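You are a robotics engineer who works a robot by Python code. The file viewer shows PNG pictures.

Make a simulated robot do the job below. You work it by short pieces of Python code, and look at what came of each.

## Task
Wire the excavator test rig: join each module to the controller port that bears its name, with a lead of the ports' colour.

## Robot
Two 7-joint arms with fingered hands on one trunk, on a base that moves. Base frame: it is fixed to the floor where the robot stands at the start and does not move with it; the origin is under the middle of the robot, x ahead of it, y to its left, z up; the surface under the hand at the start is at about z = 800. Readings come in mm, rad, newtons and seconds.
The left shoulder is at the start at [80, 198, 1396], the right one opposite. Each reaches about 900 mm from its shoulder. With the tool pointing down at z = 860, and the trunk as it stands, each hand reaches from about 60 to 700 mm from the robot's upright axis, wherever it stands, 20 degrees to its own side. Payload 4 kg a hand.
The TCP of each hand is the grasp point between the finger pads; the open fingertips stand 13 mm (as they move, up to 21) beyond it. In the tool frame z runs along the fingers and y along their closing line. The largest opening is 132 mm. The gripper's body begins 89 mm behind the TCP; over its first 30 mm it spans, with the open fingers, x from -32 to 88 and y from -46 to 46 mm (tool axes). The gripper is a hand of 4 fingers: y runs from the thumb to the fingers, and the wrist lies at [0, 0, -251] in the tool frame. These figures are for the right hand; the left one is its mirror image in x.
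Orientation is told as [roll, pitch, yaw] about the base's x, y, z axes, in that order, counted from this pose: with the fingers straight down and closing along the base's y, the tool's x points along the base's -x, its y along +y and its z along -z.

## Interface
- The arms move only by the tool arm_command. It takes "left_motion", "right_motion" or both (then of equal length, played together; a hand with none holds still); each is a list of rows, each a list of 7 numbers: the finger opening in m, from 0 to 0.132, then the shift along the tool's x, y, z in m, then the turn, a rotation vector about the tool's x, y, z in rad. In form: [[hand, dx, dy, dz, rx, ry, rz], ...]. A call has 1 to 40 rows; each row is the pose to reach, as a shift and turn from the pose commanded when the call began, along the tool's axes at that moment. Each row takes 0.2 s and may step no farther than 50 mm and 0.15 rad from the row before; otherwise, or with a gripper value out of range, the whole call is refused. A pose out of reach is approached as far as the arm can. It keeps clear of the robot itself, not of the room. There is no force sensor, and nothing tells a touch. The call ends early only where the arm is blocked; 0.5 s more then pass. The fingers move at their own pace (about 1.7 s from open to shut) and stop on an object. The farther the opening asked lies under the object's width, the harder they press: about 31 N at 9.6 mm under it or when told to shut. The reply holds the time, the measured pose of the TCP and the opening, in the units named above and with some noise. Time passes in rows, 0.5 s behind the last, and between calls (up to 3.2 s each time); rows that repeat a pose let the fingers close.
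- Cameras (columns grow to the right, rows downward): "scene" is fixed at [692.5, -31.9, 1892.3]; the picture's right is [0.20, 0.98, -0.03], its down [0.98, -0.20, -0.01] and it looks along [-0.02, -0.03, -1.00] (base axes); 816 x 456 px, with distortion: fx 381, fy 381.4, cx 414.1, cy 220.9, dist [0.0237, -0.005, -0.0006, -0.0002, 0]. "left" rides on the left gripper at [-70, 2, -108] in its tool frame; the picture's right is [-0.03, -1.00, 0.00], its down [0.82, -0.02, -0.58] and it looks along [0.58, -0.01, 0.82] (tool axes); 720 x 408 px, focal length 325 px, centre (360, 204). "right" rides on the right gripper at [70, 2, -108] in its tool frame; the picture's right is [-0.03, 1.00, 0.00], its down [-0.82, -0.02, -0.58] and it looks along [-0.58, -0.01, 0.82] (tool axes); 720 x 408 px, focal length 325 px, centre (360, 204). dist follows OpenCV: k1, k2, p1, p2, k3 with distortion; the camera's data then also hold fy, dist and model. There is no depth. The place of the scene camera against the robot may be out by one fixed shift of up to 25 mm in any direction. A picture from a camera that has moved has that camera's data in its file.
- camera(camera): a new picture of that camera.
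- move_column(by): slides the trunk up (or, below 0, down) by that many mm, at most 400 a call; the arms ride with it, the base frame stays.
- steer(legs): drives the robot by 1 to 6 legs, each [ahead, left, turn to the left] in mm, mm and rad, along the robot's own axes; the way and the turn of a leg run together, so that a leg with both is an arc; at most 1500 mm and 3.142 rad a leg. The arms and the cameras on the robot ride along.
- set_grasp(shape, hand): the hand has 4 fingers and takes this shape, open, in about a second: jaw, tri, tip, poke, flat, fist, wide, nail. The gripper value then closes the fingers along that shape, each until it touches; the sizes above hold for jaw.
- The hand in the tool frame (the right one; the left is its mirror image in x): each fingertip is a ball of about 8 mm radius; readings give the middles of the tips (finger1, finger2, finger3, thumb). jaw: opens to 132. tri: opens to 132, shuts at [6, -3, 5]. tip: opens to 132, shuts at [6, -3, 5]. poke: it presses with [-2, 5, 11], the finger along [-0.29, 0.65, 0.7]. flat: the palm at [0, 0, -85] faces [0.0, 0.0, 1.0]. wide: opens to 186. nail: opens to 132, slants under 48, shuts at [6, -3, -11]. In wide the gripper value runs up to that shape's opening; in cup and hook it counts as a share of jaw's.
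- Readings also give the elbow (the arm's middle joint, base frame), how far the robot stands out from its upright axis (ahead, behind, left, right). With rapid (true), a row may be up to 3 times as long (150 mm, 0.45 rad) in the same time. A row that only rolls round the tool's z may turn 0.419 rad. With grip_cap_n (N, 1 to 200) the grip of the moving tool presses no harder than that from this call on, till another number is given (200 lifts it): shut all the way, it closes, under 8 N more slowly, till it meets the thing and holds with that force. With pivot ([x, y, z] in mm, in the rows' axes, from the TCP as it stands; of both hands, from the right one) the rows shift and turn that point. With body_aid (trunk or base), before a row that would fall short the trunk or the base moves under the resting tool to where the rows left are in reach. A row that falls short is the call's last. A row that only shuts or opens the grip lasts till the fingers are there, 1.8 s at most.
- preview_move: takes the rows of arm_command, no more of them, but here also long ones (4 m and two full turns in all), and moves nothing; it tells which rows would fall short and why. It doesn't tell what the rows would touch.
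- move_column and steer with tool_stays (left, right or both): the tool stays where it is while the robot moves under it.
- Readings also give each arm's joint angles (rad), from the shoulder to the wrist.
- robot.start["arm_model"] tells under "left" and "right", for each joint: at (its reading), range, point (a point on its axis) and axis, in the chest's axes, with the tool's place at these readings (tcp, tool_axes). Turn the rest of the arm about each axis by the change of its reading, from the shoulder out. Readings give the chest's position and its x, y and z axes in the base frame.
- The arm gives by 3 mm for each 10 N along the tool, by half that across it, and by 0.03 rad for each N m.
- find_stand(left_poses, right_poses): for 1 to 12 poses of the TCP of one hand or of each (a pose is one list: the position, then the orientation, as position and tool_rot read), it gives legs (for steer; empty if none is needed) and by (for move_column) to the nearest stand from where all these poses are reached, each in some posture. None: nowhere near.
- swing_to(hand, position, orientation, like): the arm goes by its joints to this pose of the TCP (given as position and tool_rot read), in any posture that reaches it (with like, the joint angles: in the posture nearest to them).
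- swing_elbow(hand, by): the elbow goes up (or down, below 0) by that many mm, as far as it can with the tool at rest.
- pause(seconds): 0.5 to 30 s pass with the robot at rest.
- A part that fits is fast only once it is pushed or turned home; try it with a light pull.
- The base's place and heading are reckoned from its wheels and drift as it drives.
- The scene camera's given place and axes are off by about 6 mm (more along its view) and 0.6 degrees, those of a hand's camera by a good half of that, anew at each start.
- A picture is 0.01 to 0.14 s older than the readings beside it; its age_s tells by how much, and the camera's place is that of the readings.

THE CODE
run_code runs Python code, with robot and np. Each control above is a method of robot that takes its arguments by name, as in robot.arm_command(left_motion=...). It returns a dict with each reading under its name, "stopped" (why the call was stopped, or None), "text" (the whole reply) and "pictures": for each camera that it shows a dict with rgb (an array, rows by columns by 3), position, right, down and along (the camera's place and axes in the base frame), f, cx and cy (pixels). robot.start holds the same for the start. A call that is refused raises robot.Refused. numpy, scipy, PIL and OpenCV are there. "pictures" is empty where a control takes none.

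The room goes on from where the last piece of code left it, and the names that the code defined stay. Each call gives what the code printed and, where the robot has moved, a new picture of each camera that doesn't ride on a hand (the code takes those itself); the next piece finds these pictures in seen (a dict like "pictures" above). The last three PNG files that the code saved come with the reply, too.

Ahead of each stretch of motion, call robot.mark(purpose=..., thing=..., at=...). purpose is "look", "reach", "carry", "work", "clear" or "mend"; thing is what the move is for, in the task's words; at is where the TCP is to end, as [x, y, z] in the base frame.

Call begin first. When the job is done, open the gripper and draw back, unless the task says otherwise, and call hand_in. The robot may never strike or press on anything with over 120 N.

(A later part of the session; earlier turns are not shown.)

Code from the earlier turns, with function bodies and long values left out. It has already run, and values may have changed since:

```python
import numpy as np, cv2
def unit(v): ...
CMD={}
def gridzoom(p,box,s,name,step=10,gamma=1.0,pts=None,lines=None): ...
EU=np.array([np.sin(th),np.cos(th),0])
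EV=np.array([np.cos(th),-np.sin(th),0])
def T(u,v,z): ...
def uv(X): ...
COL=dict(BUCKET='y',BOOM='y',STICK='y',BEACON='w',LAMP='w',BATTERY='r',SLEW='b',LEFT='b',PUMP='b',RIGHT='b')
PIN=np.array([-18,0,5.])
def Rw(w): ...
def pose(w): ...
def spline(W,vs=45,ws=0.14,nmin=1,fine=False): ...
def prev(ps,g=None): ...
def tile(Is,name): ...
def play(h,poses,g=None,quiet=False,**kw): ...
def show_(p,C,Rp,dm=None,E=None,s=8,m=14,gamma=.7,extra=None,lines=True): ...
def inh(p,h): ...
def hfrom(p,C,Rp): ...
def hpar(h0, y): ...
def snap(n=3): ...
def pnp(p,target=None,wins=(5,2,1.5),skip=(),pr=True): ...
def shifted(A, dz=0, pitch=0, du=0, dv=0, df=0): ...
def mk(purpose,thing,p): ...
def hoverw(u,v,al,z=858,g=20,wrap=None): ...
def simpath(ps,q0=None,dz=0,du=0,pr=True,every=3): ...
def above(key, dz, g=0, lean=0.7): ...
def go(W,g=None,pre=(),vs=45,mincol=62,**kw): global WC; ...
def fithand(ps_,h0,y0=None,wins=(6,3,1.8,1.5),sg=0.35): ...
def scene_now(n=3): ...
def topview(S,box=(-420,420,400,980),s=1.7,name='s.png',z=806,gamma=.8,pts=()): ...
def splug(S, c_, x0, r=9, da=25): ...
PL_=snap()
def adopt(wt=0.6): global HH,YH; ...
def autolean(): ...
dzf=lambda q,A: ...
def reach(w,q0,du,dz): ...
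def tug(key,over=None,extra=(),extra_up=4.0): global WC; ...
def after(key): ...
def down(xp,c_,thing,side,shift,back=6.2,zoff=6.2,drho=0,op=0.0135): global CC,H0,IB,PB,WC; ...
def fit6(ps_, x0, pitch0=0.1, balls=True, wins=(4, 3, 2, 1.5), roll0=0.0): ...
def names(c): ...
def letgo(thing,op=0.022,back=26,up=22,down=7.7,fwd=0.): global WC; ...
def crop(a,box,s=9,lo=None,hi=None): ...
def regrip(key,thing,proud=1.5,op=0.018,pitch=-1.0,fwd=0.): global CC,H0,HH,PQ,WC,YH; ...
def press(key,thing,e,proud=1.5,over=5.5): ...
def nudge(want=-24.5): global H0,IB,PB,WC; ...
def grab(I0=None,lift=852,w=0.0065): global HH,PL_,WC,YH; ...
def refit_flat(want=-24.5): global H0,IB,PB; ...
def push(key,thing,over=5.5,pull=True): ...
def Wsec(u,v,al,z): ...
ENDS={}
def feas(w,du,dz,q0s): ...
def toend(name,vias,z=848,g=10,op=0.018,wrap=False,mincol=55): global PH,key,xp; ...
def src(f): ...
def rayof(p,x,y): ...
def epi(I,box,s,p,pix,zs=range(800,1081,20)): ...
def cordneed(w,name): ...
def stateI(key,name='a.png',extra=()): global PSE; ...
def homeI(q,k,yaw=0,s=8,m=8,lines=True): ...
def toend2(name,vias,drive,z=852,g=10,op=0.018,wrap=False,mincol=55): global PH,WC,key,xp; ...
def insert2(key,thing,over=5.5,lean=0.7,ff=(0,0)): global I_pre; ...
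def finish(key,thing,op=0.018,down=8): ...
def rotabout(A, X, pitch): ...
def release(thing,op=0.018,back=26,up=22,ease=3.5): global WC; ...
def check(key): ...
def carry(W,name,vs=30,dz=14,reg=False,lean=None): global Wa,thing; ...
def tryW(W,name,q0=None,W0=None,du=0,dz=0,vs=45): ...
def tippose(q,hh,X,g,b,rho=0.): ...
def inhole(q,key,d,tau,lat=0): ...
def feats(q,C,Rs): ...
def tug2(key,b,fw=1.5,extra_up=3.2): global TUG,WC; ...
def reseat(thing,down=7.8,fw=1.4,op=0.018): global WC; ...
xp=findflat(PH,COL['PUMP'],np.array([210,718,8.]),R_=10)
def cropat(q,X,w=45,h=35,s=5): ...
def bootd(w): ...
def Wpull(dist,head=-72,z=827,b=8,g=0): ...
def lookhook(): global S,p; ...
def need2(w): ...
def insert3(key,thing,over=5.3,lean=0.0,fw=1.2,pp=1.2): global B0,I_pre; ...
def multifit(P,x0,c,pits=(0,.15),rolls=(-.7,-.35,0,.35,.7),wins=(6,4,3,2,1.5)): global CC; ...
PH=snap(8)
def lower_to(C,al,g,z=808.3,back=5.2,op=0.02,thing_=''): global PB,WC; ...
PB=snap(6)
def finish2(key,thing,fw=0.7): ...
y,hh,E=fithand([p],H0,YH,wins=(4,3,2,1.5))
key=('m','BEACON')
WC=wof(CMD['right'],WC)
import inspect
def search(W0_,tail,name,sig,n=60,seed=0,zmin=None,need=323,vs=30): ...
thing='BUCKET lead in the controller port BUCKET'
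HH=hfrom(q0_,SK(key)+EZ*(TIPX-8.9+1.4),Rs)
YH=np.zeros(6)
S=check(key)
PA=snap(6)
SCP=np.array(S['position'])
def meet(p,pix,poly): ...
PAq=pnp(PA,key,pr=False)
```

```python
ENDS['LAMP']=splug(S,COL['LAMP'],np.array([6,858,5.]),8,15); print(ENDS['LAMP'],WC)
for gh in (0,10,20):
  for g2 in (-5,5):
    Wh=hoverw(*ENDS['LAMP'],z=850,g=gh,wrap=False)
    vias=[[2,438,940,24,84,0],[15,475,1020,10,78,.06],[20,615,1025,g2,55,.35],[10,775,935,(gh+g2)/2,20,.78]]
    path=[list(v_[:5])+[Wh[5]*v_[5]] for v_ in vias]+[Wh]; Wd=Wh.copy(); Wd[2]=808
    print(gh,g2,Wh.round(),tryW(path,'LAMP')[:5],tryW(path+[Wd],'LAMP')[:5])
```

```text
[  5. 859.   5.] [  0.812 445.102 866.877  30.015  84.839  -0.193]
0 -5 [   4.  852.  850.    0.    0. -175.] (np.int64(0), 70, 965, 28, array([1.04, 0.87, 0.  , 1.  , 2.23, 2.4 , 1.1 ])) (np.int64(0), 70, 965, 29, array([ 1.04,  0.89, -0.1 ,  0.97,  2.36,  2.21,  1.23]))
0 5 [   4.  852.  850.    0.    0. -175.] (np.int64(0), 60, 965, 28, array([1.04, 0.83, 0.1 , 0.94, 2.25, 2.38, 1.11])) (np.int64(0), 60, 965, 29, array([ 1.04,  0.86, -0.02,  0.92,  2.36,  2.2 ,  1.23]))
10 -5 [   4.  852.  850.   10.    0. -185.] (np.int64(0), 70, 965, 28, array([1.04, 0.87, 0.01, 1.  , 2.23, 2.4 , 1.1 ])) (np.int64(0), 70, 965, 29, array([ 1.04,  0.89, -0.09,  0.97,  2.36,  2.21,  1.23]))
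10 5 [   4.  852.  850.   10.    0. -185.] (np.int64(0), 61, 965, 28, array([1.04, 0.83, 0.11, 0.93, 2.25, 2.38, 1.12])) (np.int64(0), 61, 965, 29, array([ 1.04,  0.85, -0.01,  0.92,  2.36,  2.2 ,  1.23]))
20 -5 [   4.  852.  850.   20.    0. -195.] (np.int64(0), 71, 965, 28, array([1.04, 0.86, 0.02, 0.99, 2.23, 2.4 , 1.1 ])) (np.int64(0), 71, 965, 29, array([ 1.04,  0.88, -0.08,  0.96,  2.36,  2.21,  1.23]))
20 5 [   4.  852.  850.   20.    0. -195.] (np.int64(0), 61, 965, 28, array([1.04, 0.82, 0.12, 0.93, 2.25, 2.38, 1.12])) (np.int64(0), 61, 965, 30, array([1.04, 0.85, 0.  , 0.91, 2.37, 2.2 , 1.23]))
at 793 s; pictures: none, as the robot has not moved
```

```python
Wh=hoverw(*ENDS['LAMP'],z=850,g=0,wrap=False)
vias=[[2,438,940,24,84,0],[15,475,1020,10,78,.06],[20,615,1025,-5,55,.35],[10,775,935,-3,20,.78]]
path=[list(v_[:5])+[Wh[5]*v_[5]] for v_ in vias]+[Wh]; Wd=Wh.copy(); Wd[2]=808
ps=spline([WC]+[np.array(w,float) for w in path+[Wd]],vs=45,ws=.146); simpath(ps,every=2)
print(prev(ps))
```

```text
0 [-0.59 -0.91  0.89  1.61  0.98  2.04 -0.68] dq 0.10 col 116 elb [-374.  387.  965.] wr [-120.  218.  932.] 
2 [-0.53 -0.87  1.09  1.65  0.84  2.25 -1.05] dq 0.16 col 110 elb [-338.  359.  972.] wr [ -76.  208. 1029.] 
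4 [-0.34 -0.73  1.19  1.62  0.83  2.32 -1.12] dq 0.09 col 92 elb [-294.  332.  977.] wr [ -27.  238. 1095.] 
6 [-0.18 -0.63  1.19  1.61  0.91  2.35 -1.  ] dq 0.08 col 76 elb [-270.  327.  978.] wr [  -2.  281. 1121.] 
8 [-0.02 -0.53  1.17  1.61  1.    2.38 -0.86] dq 0.08 col 70 elb [-245.  330.  979.] wr [  14.  327. 1144.] 
10 [ 0.14 -0.43  1.15  1.61  1.1   2.41 -0.72] dq 0.08 col 75 elb [-222.  340.  981.] wr [  22.  376. 1165.] 
12 [ 0.29 -0.32  1.11  1.61  1.22  2.46 -0.59] dq 0.08 col 88 elb [-202.  358.  985.] wr [  21.  427. 1185.] 
14 [ 0.44 -0.21  1.06  1.59  1.33  2.52 -0.45] dq 0.08 col 106 elb [-187.  380.  988.] wr [  16.  478. 1196.] 
16 [ 0.58 -0.1   0.97  1.56  1.44  2.59 -0.28] dq 0.09 col 124 elb [-178.  405.  989.] wr [  12.  529. 1196.] 
18 [ 0.7   0.02  0.86  1.52  1.54  2.65 -0.09] dq 0.10 col 143 elb [-171.  431.  990.] wr [   7.  582. 1190.] 
20 [0.8  0.17 0.72 1.46 1.64 2.7  0.11] dq 0.10 col 154 elb [-165.  461.  993.] wr [   4.  637. 1179.] 
22 [0.89 0.34 0.55 1.37 1.75 2.73 0.33] dq 0.11 col 166 elb [-159.  494. 1001.] wr [   2.  696. 1168.] 
24 [0.97 0.56 0.35 1.24 1.87 2.72 0.58] dq 0.13 col 179 elb [-153.  532. 1020.] wr [   2.  759. 1157.] 
26 [1.03 0.84 0.05 1.07 2.13 2.52 0.98] dq 0.23 col 194 elb [-148.  570. 1047.] wr [   3.  825. 1128.] 
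28 [ 1.04  0.89 -0.1   0.98  2.36  2.21  1.23] dq 0.09 col 197 elb [-151.  569. 1040.] wr [   3.  834. 1064.] 
True
at 793 s; pictures: scene
```

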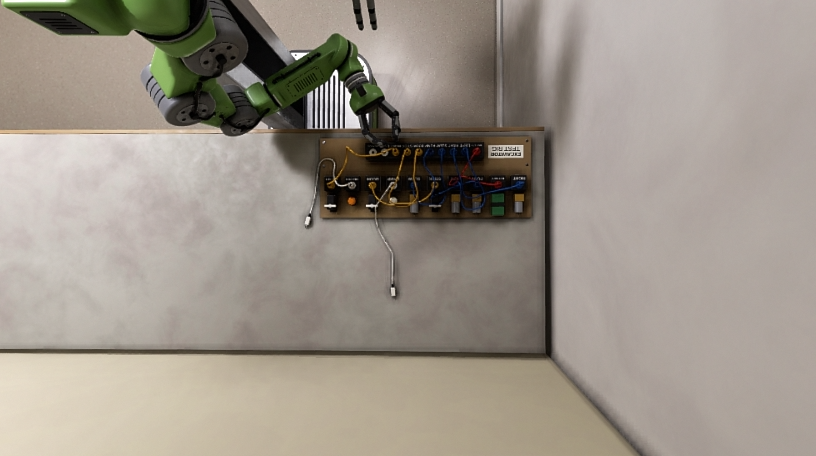

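```python
toend('LAMP',vias,z=850,g=0); print(xp)
b=multifit(PH,xp,COL['LAMP'])
tile([gridzoom(PH,(130,0,590,330),1.6,None,step=40,gamma=.9),show_(PH,b[0][2],b[0][3],None,b[0][4],s=7,m=10),show_(PH,b[0][2],b[0][3],None,None,s=7,m=10,lines=False)],'a.png')
```

```text
t 799.7 pinch [  7.1 850.6 851.3] err [ 2.7 -1.4  1.3] [0.001 0.    0.   ] q [1.037, 0.846, 0.044, 0.995, 2.225, 2.405, 1.098] zc 1239.8 p1 [ 17.    4.6 -16.4   4.6] p2 [ 17.2 -17. ]
plug [  8.2 857.6   5.7] edges [102, 30, 11, 0, 0] res 0.89 OK
[  8.229 857.567   5.705]
-0.24 [  8.2 857.    5.8] [9.8 3.2] [-0.   0.6] [  8.2 857.  808.3] 101 in tool [-24.4   0.6  48. ]
-0.24 [  8.2 857.    5.8] [9.8 3.1] [-0.   0.6] [  8.2 857.  808.3] 101 in tool [-24.4   0.6  48. ]
-0.24 [  8.2 857.    5.8] [9.8 3.1] [-0.   0.6] [  8.2 857.  808.3] 101 in tool [-24.4   0.6  48. ]
-0.24 [  8.2 857.    5.8] [9.8 3.2] [-0.   0.6] [  8.2 857.  808.3] 101 in tool [-24.4   0.6  48. ]
at 800 s; pictures: scene, a.png
```

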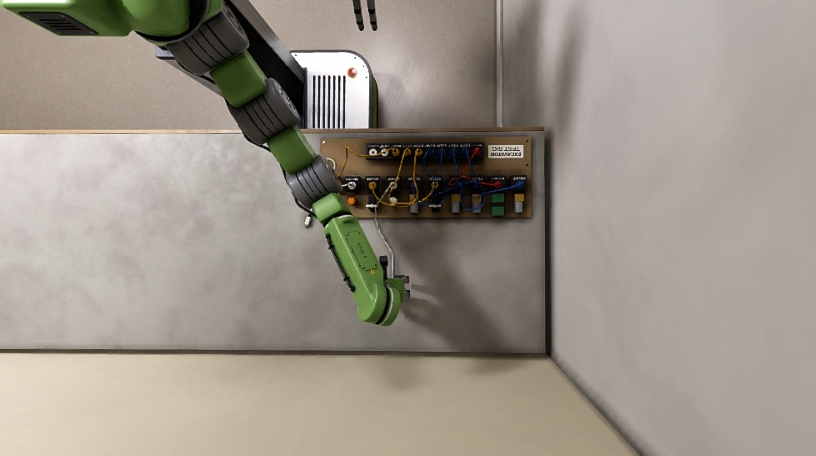

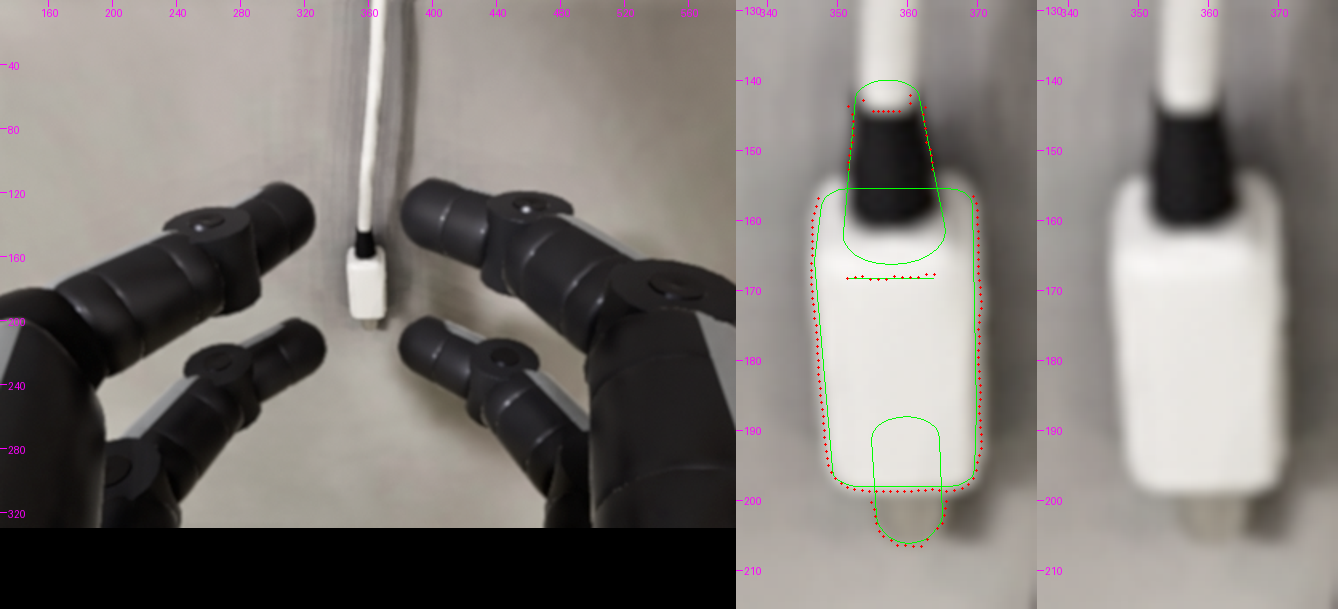

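```python
thing='free end of the LAMP lead'; CC=COL['LAMP']
lower_to(b[0][2],b[0][1][2],0,z=808.6,back=5.2,op=0.018,thing_=thing)
b2=multifit(PB,b[0][1][:3],COL['LAMP'],pits=(0,.17),rolls=(0,))
print(uv(PB['tool'][0]+PB['tool'][1]@PIN), PIN)
tile([gridzoom(PB,(250,100,470,300),3,None,step=0,gamma=.8),show_(PB,b2[0][2],b2[0][3],None,b2[0][4],s=7,m=10)],'a.png')
```

```text
t 800.7 pinch [  6.5 852.4 809.3] err [ 0.6 -0.3  0.7] [0.004 0.002 0.006] q [1.037, 0.86, -0.033, 0.942, 2.354, 2.213, 1.218] zc 1239.9 p1 [ 17.    4.6 -16.4   4.6] p2 [ 17.2 -17. ]
-0.22 [  7.6 858.6   5.9] [9.5 0.6] [-0.3  1.2] [  7.6 858.6 807.7] 119 in tool [-24.3   0.5   6.5]
-0.16 [  7.6 860.    5.7] [-2.9  0.1] [-2.1  1.5] [  7.6 860.  804.9] 124 in tool [-25.7   0.4   9.4]
[  6.514 852.39  809.264] [-18.   0.   5.]
at 801 s; pictures: scene, a.png
```

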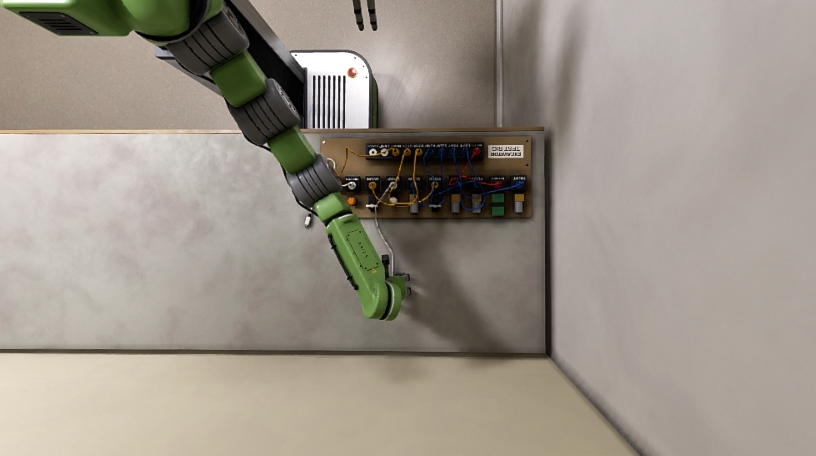

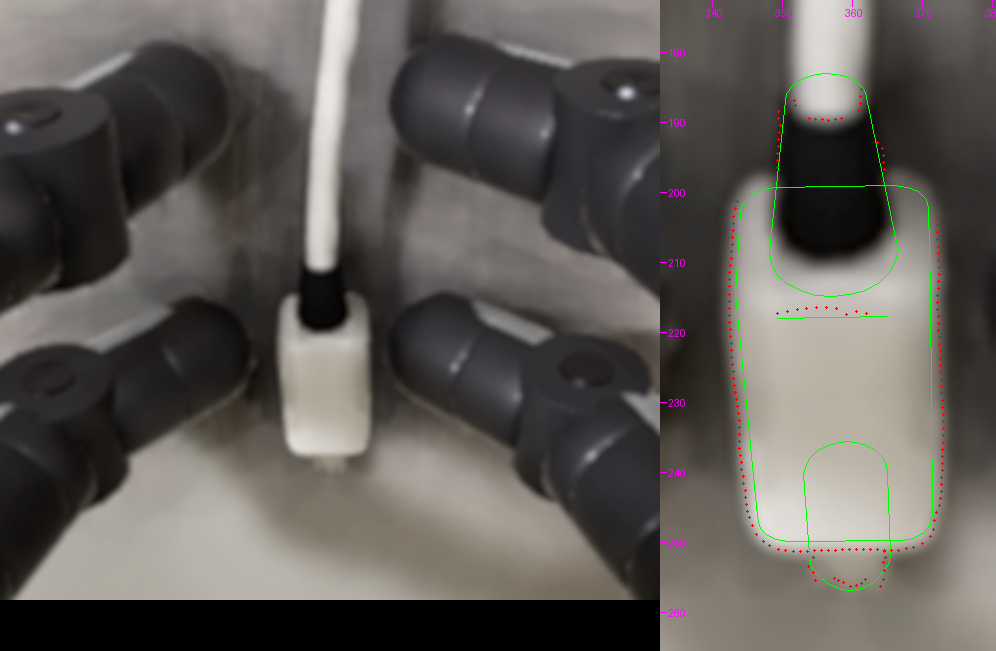

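```python
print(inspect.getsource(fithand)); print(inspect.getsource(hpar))
A=shifted(CMD['right'],-0.3,0,0.5,1.0); WC[:3]+=[0.5,1.0,-0.3]
H0=hfrom(PB,b2[0][2],b2[0][3]); H0[0]+=1.0; H0[1]=0.2; H0[2]-=0.2; print(H0)
W4=WC.copy(); W4[2]=848; W4[1]-=6; ps=[A,A,A,A]+spline([WC,W4],vs=14)
play('right',ps,[0.016,0.0065,0.0065,0.0065,0.0065,0.0065]+[0.002]*(len(ps)-6),grip_cap_n=12); WC=W4
PL_=snap(5); YH,HH,E=fithand([PL_],H0); print('in hand',YH[:3].round(2),np.degrees(YH[3:]).round(1),[len(e) for e in E],HH, autolean(), above(key,14,g=30,lean=0))
tile([show_(PL_,*inh(PL_,HH),None,E,s=6,m=16),gridzoom(PL_,(290,100,430,280),3.3,None,step=0,gamma=.7)],'a.png')
```

```text
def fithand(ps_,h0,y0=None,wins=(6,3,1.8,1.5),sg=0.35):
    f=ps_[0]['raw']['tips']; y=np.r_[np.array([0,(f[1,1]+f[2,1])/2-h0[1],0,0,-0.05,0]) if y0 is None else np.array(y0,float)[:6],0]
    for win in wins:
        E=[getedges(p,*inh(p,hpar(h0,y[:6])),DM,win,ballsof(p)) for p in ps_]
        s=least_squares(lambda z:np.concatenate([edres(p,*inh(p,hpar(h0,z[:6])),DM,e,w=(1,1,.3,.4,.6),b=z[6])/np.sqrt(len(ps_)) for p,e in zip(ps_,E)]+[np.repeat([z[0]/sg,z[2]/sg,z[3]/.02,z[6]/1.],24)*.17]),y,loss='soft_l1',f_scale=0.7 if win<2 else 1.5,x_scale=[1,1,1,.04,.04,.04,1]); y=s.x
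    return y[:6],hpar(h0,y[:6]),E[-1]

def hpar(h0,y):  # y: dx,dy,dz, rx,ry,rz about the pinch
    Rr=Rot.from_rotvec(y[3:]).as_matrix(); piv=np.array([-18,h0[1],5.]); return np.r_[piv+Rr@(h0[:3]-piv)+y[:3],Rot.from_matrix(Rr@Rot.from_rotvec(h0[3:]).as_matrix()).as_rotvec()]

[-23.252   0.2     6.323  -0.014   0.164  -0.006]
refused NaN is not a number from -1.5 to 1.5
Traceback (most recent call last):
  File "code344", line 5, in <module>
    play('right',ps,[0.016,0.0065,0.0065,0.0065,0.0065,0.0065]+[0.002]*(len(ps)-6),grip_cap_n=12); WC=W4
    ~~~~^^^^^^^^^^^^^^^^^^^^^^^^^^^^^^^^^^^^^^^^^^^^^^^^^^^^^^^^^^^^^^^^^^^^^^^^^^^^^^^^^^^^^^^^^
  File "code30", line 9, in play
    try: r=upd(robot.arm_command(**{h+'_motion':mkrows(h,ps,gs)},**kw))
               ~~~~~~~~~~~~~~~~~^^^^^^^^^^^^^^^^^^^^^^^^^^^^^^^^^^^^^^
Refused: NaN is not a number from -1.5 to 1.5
at 801 s; pictures: none, as the robot has not moved
```

```python
print(WC); A=pose(WC)
W4=WC.copy(); W4[2]=848; W4[1]-=6; ps=[A,A,A,A]+spline([WC,W4],vs=14)
play('right',ps,[0.016,0.0065,0.0065,0.0065,0.0065,0.0065]+[0.002]*(len(ps)-6),grip_cap_n=12); WC=W4
PL_=snap(5); YH,HH,E=fithand([PL_],H0,np.zeros(6)); print('in hand',YH[:3].round(2),np.degrees(YH[3:]).round(1),[len(e) for e in E],HH, autolean(), above(key,14,g=30,lean=0))
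tile([show_(PL_,*inh(PL_,HH),None,E,s=6,m=16),gridzoom(PL_,(290,100,430,280),3.3,None,step=0,gamma=.7)],'a.png')
```

```text
[   6.567  853.654  808.3      0.       0.    -174.192]
t 803.2 pinch [  6.9 845.  847.9] err [ 0.5 -2.7 -0.1] [0.004 0.001 0.006] q [1.03, 0.824, 0.054, 1.007, 2.222, 2.409, 1.091] zc 1239.8 p1 [ 11.7   5.  -11.3   4.6] p2 [ 6.8 -7.1]
in hand [-0.3  -0.45 -0.24] [-0.7  1.5 -0.7] [42, 23, 16, 10, 6] [-23.513  -0.165   6.218  -0.025   0.189  -0.02 ] 0.0 [-15.825 466.046 872.857  30.     79.176   0.   ]
at 803 s; pictures: scene, a.png
```

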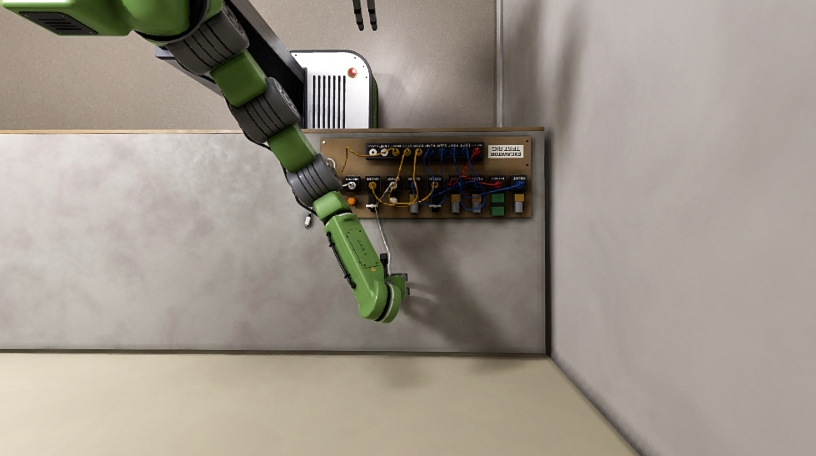

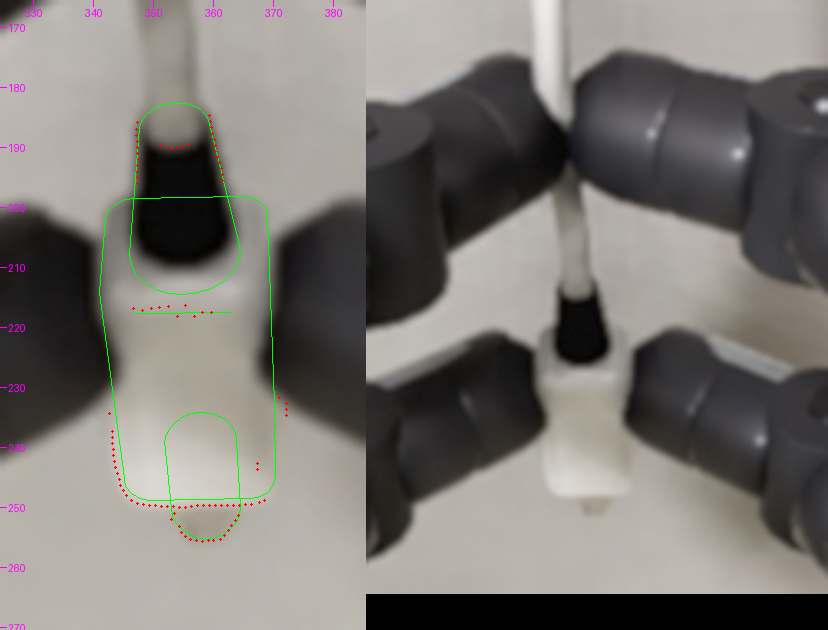

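```python
Wa=above(key,14,g=30,lean=0); print(Wa,key)
tail=[[Wa[0]+2,Wa[1]+3,955,30,Wa[4]-1,0],[Wa[0],Wa[1],905,30,Wa[4],0],Wa]
def hookneed(w,hook=(-25,605,900)):
    R=Rw(np.array(w,float)); B=T(*w[:3])+R@np.array([42,0,0.]); d=T(*hook)-B; ang=np.arccos(np.clip(unit(d)@R[:,0],-1,1)); return round(float(np.linalg.norm(d)+18*(ang-np.sin(ang))+25+72))
for W in ([[2,812,945,-3,12,-165],[-8,735,1040,-12,48,-145],[-20,620,1068,-18,76,-105],[-18,510,1025,5,78,-40]],
          [[2,812,945,-3,12,-165],[-8,735,1040,-15,48,-150],[-15,620,1068,-22,76,-115],[-10,510,1025,0,80,-55]],
          [[2,812,945,-3,12,-165],[-8,735,1040,-15,52,-150],[-15,620,1060,-22,80,-120],[-10,510,1025,0,84,-60]]):
    print(tryW(W+tail,'LAMP',vs=30),[hookneed(w) for w in [WC]+W+tail])
```

```text
[-15.825 466.046 872.857  30.     79.176   0.   ] ('c', 'LAMP')
(np.int64(0), 76, 956, 33, array([-0.5 , -0.94,  0.72,  1.81,  1.16,  1.87, -0.62]), 293) [306, 269, 251, 267, 303, 279, 251, 240]
(np.int64(0), 82, 957, 34, array([-0.5 , -0.96,  0.75,  1.79,  1.16,  1.87, -0.61]), 293) [306, 269, 249, 256, 295, 279, 251, 240]
(np.int64(0), 87, 943, 34, array([-0.5 , -0.9 ,  0.66,  1.85,  1.16,  1.88, -0.64]), 293) [306, 269, 249, 243, 293, 279, 251, 240]
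at 803 s; pictures: none, as the robot has not moved
```

```python
W=[[2,812,945,-3,12,-165],[-8,735,1040,-13,48,-147],[-18,620,1068,-20,76,-110],[-14,508,1028,3,79,-46]]
thing='LAMP lead to the controller port LAMP'; mk('carry',thing,pose(Wa)[0])
go(W[:2],0.002,vs=26,mincol=55,grip_cap_n=12)
S=scene_now(5); topview(S,(-260,200,400,820),3,'s.png'); p=snap(3); tile([gridzoom(p,(0,0,720,408),1.6,None,step=0,gamma=.7)],'a.png')
```

```text
t 805.7 pinch [  -6.8  733.4 1041.4] err [ 1.2 -1.6  1.4] [ 0.001 -0.    -0.   ] q [0.567, 0.056, 0.778, 1.634, 1.285, 2.531, 0.67] zc 1239.3 p1 [ 11.7   5.  -11.3   4.6] p2 [ 6.8 -7.1]
at 806 s; pictures: scene, s.png, a.png
```

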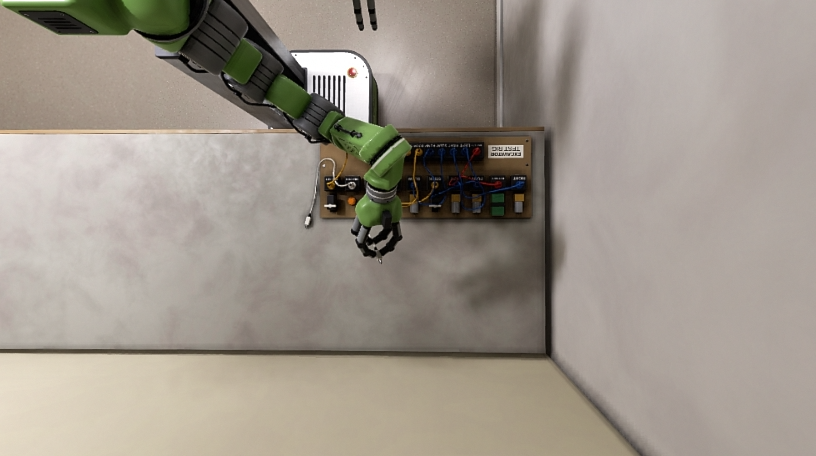

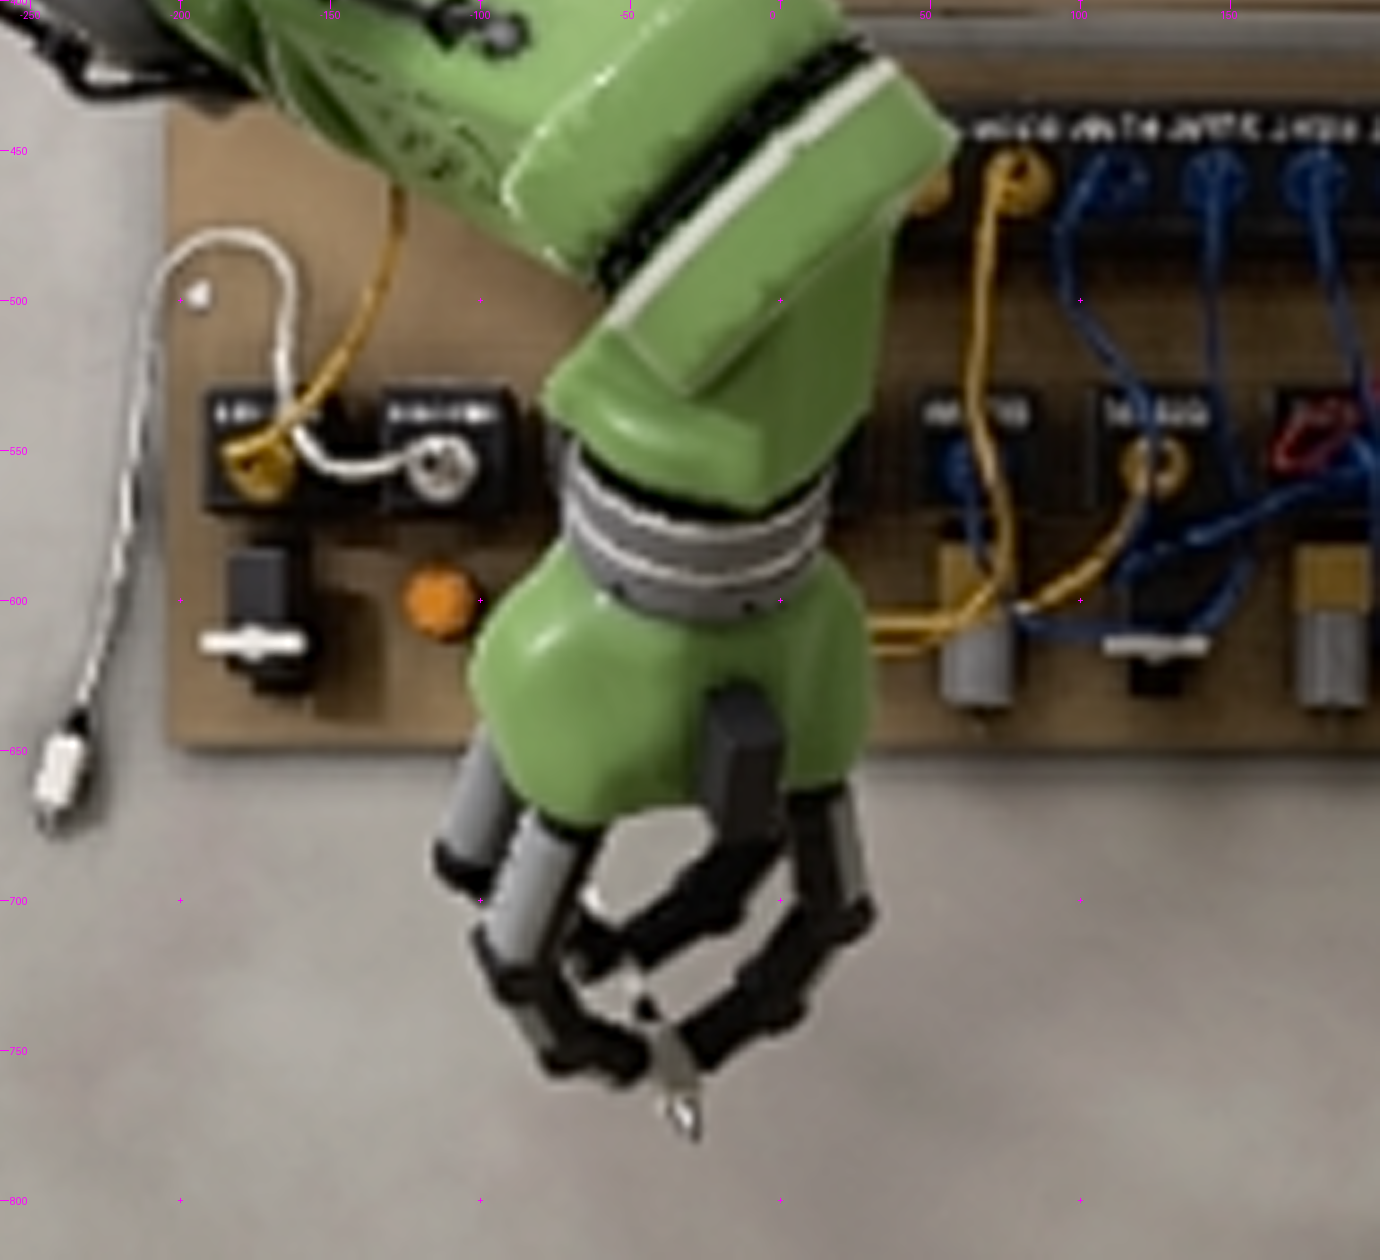

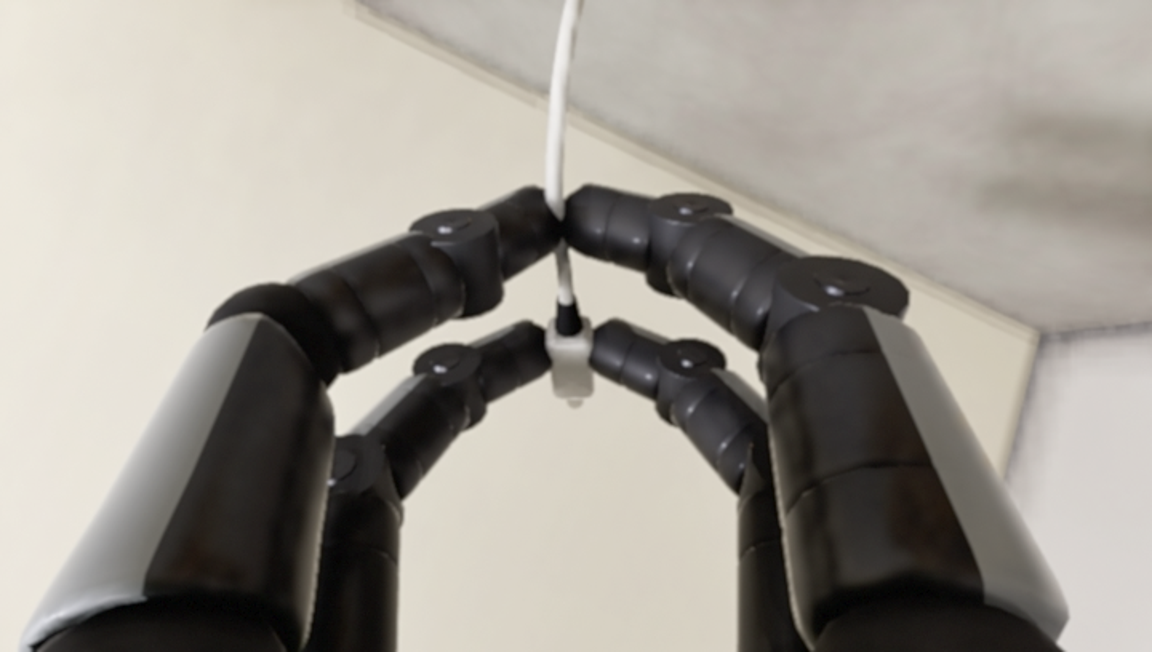

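```python
go([W[2],[-15,535,1038,-2,79,-60]],0.002,vs=24,mincol=55,grip_cap_n=12)
S=scene_now(5); topview(S,(-260,200,400,760),3,'s.png'); p=snap(3); tile([gridzoom(p,(0,0,720,408),1.9,None,step=0,gamma=.7)],'a.png')
```

```text
t 809.6 pinch [ -12.2  534.2 1040. ] err [ 2.8 -1.   2. ] [-0.001  0.008 -0.   ] q [-0.18, -0.583, 0.944, 1.806, 0.733, 2.354, -0.401] zc 1239.5 p1 [ 11.7   5.  -11.3   4.6] p2 [ 6.8 -7.1]
at 810 s; pictures: scene, s.png, a.png
```

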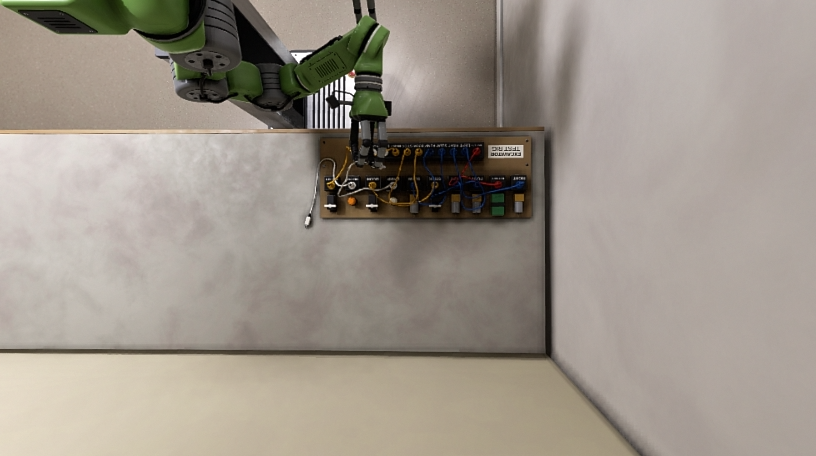

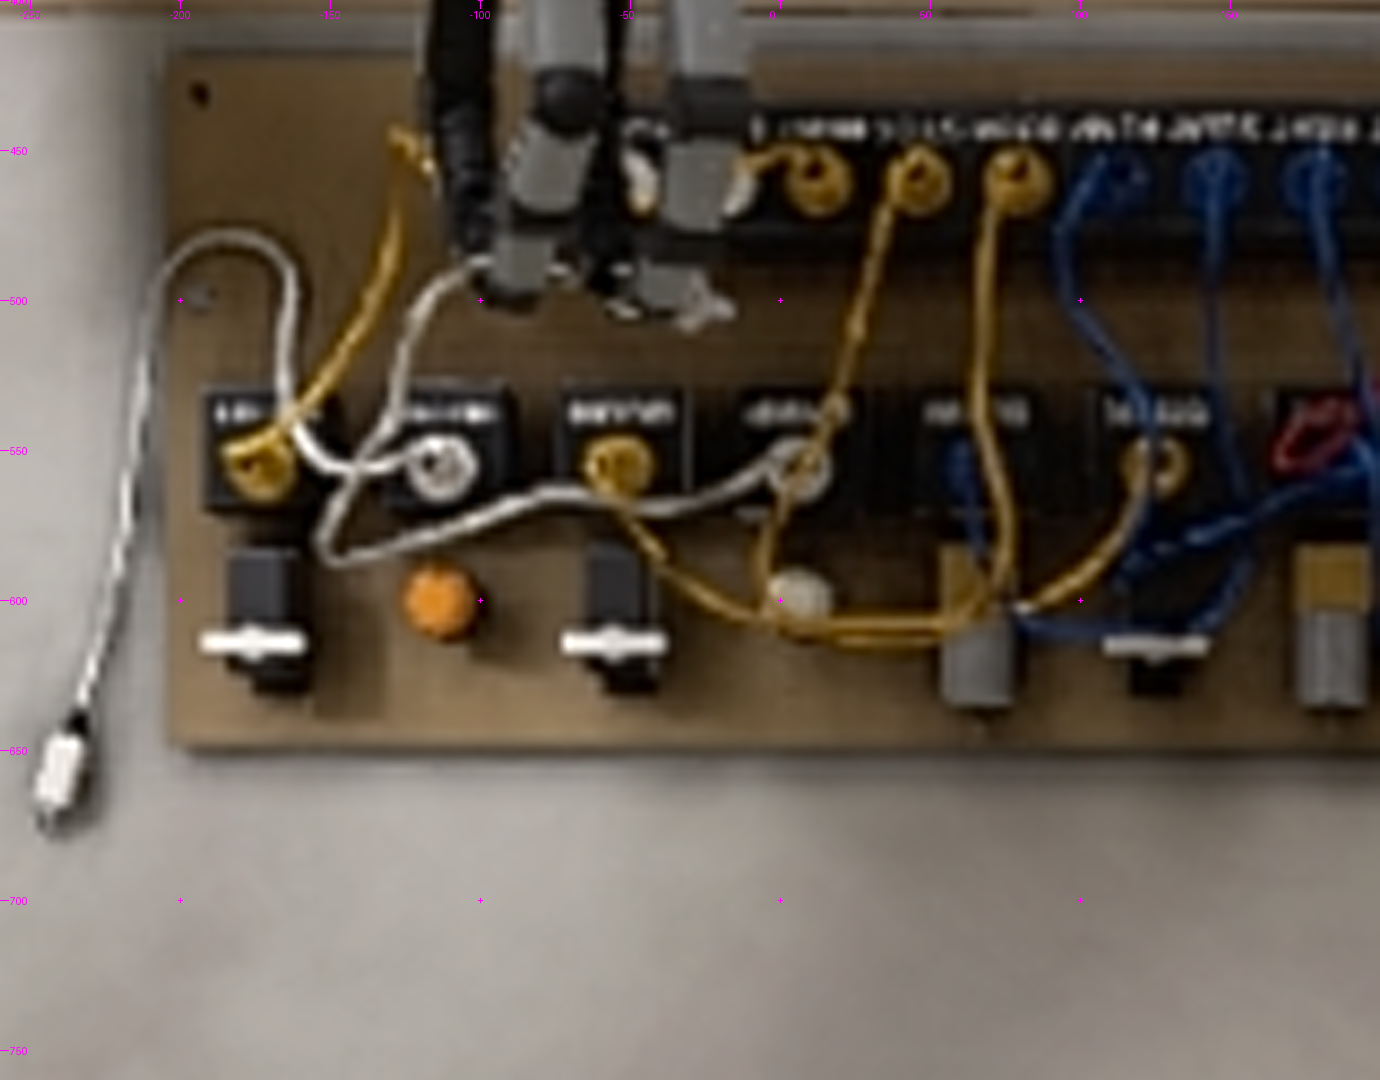

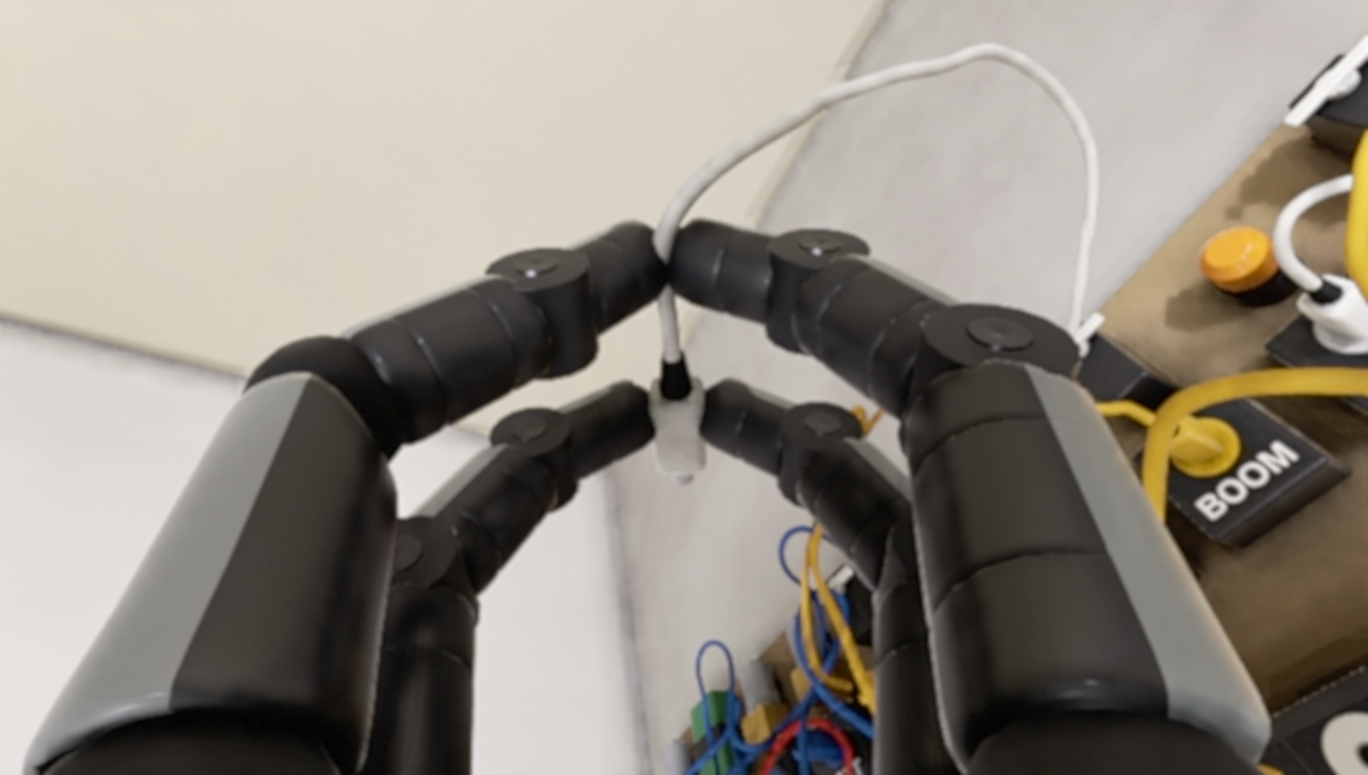

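```python
e=carry([[-12,488,1008,14,79,-22]],'LAMP',lean=0); S=scene_now(4); topview(S,(-260,200,400,760),3,'s.png')
```

```text
0 79 956 [275, 233, 195, 177] [-15.825 466.046 872.857  30.     79.176   0.   ]
t 812.8 pinch [-13.7 464.6 874.8] err [ 2.1 -1.5  1.9] [-0.003  0.001  0.001] q [-0.503, -0.92, 0.696, 1.834, 1.154, 1.892, -0.651] zc 1237.8 p1 [ 11.7   5.  -11.3   4.6] p2 [ 6.8 -7.1]
pnp d [-1.07  0.94  0.36] rot [ 0.001  0.004 -0.003] {'mBUCKET': (22, np.float64(-0.02)), 'mSTICK': (31, np.float64(0.04)), 'mBATTERY': (16, np.float64(-0.06)), 'cBEACON': (43, np.float64(-0.1)), 'cLAMP': (41, np.float64(-0.05)), 'cBUCKET': (17, np.float64(0.01)), 'cSTICK': (18, np.float64(0.04)), 'cRIGHT': (20, np.float64(0.03)), 'cLEFT': (21, np.float64(-0.02)), 'cBATTERY': (19, np.float64(0.01))} med 0.08
refit [-0.32 -0.48 -0.19] [ 0.3  3.1 -1.1] tip moves [0.14 0.04 0.79]
tip-socket [ 1.03 -0.68 16.29] axis [-1.1  0.5]
at 813 s; pictures: scene, a.png, s.png
```

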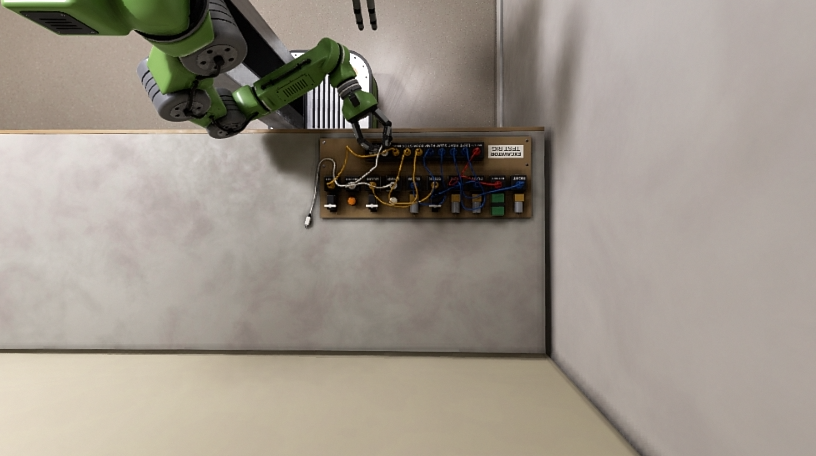

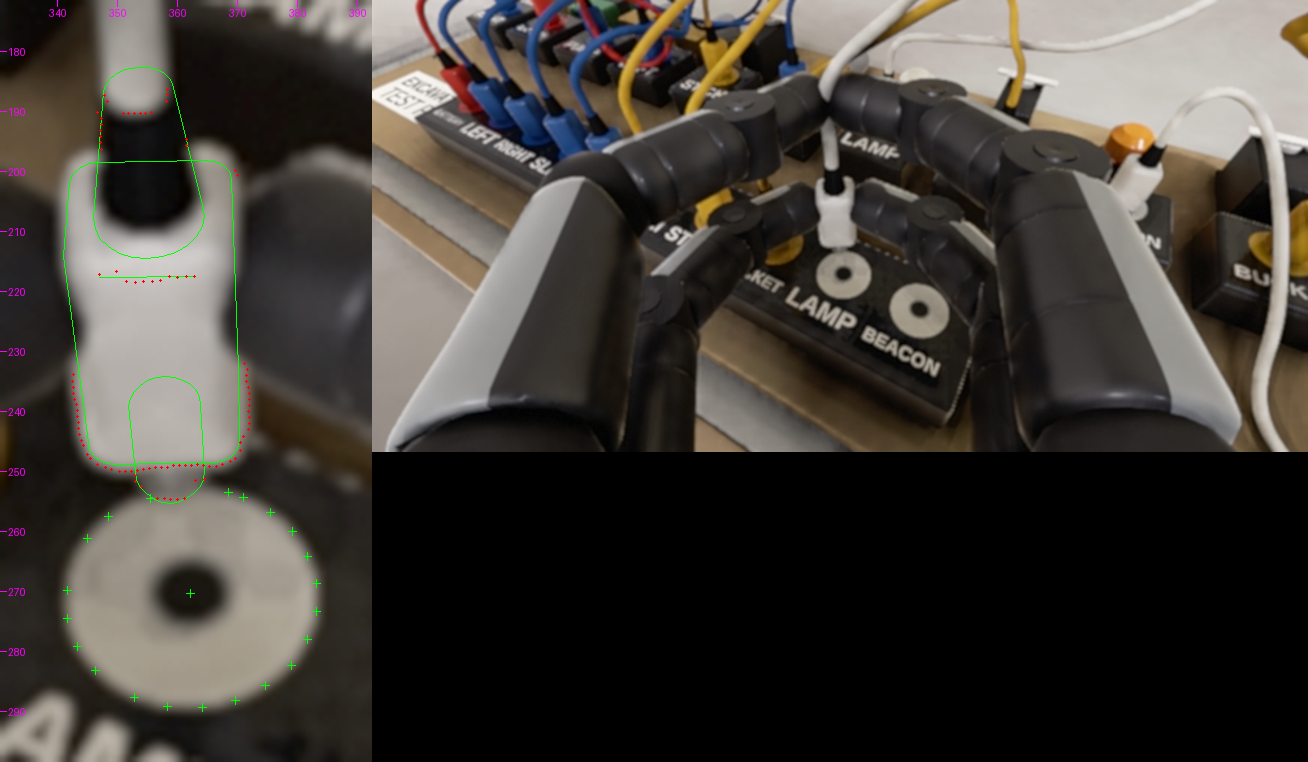

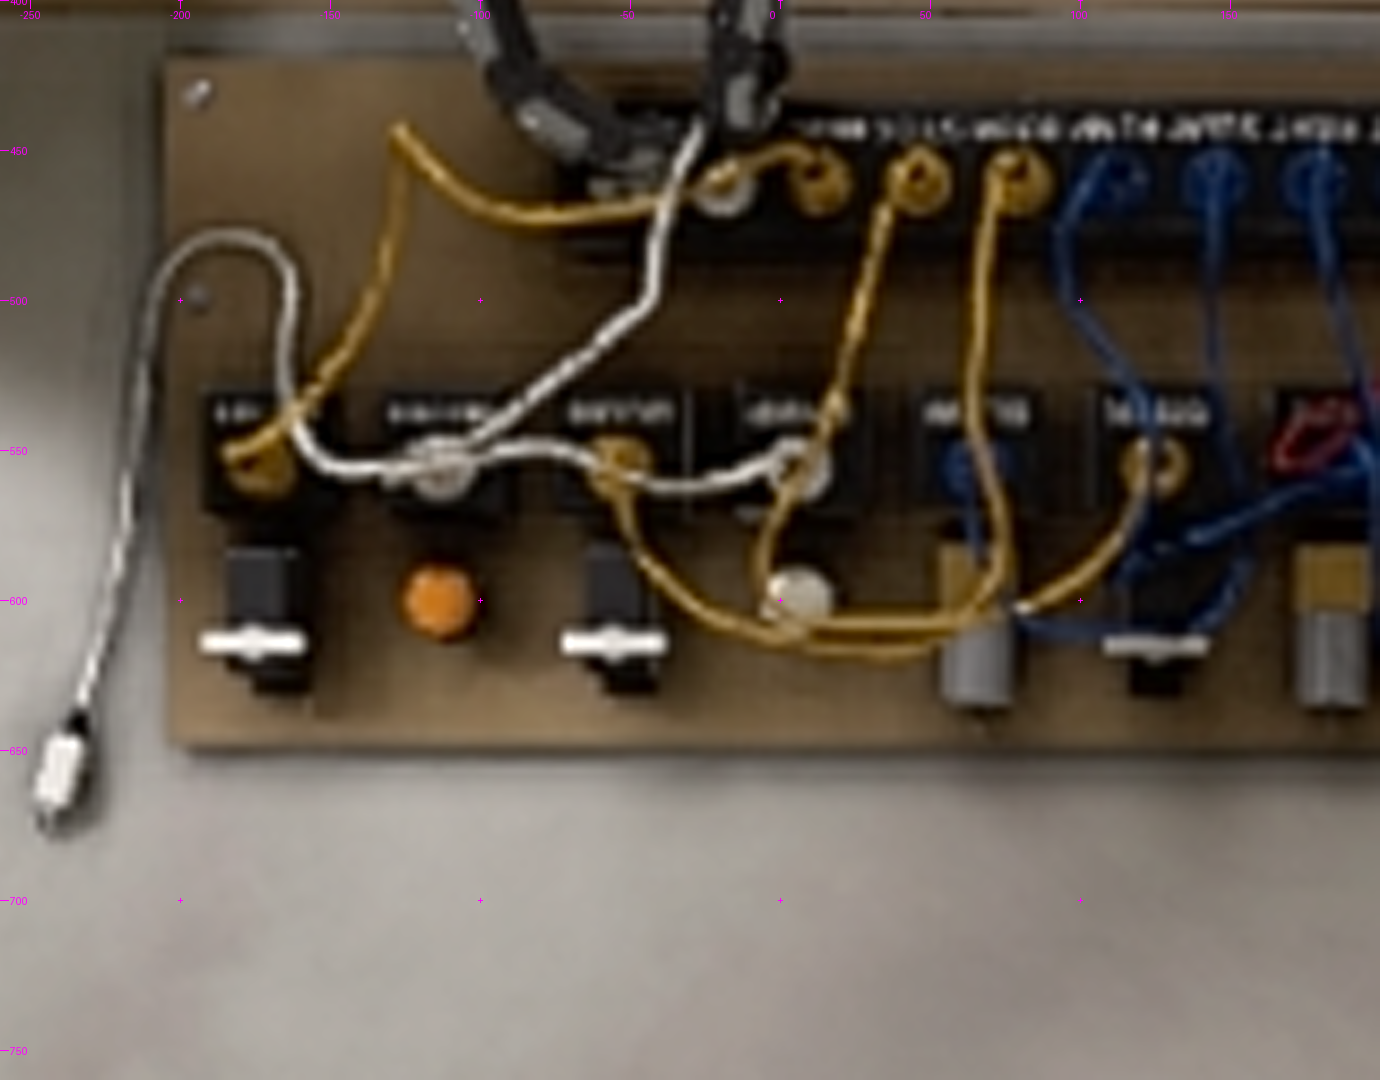

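```python
adopt(0.5); print(HH); co=insert3(key,thing,over=5.6,lean=0.0,fw=1.1,pp=1.2)
```

```text
[-23.502  -0.174   6.316  -0.016   0.204  -0.026]
t 814.0 pinch [-16.1 465.4 860.2] err [ 1.3 -1.5  1.1] [-0.005 -0.002 -0.001] q [-0.497, -0.89, 0.637, 1.841, 1.176, 1.871, -0.597] zc 1237.8 p1 [ 11.7   5.  -11.3   4.6] p2 [ 6.8 -7.1]
pnp d [0.25 0.42 0.34] rot [ 0.001  0.003 -0.   ] {'mBUCKET': (18, np.float64(-0.05)), 'mBEACON': (37, np.float64(-0.05)), 'mSLEW': (19, np.float64(-0.01)), 'mSTICK': (37, np.float64(0.0)), 'mLEFT': (16, np.float64(-0.02)), 'mBATTERY': (20, np.float64(-0.08)), 'cSTICK': (22, np.float64(-0.07)), 'cSLEW': (21, np.float64(0.01)), 'cRIGHT': (20, np.float64(0.03)), 'cLEFT': (24, np.float64(-0.06)), 'cBATTERY': (16, np.float64(-0.02))} med 0.08
tip-socket [ 0.43 -0.56  1.64] axis [-0.2 -0.1]
t 815.8 pinch [-16.3 465.3 848.9] err [ 1.  -3.2  6. ] [ 0.     0.005 -0.001] q [-0.48, -0.88, 0.62, 1.827, 1.213, 1.834, -0.562] zc 1237.7 p1 [ 11.7   5.  -10.4   3.2] p2 [ 2.3 -4.7]
tip if no slip [ 0.27 -0.63 -9.24] centre off [ 0.46 -0.27 -0.34] pinch off [ 0.15 -0.16 16.91]  boot -0.56 front 0.75
at 816 s; pictures: scene, a.png
```

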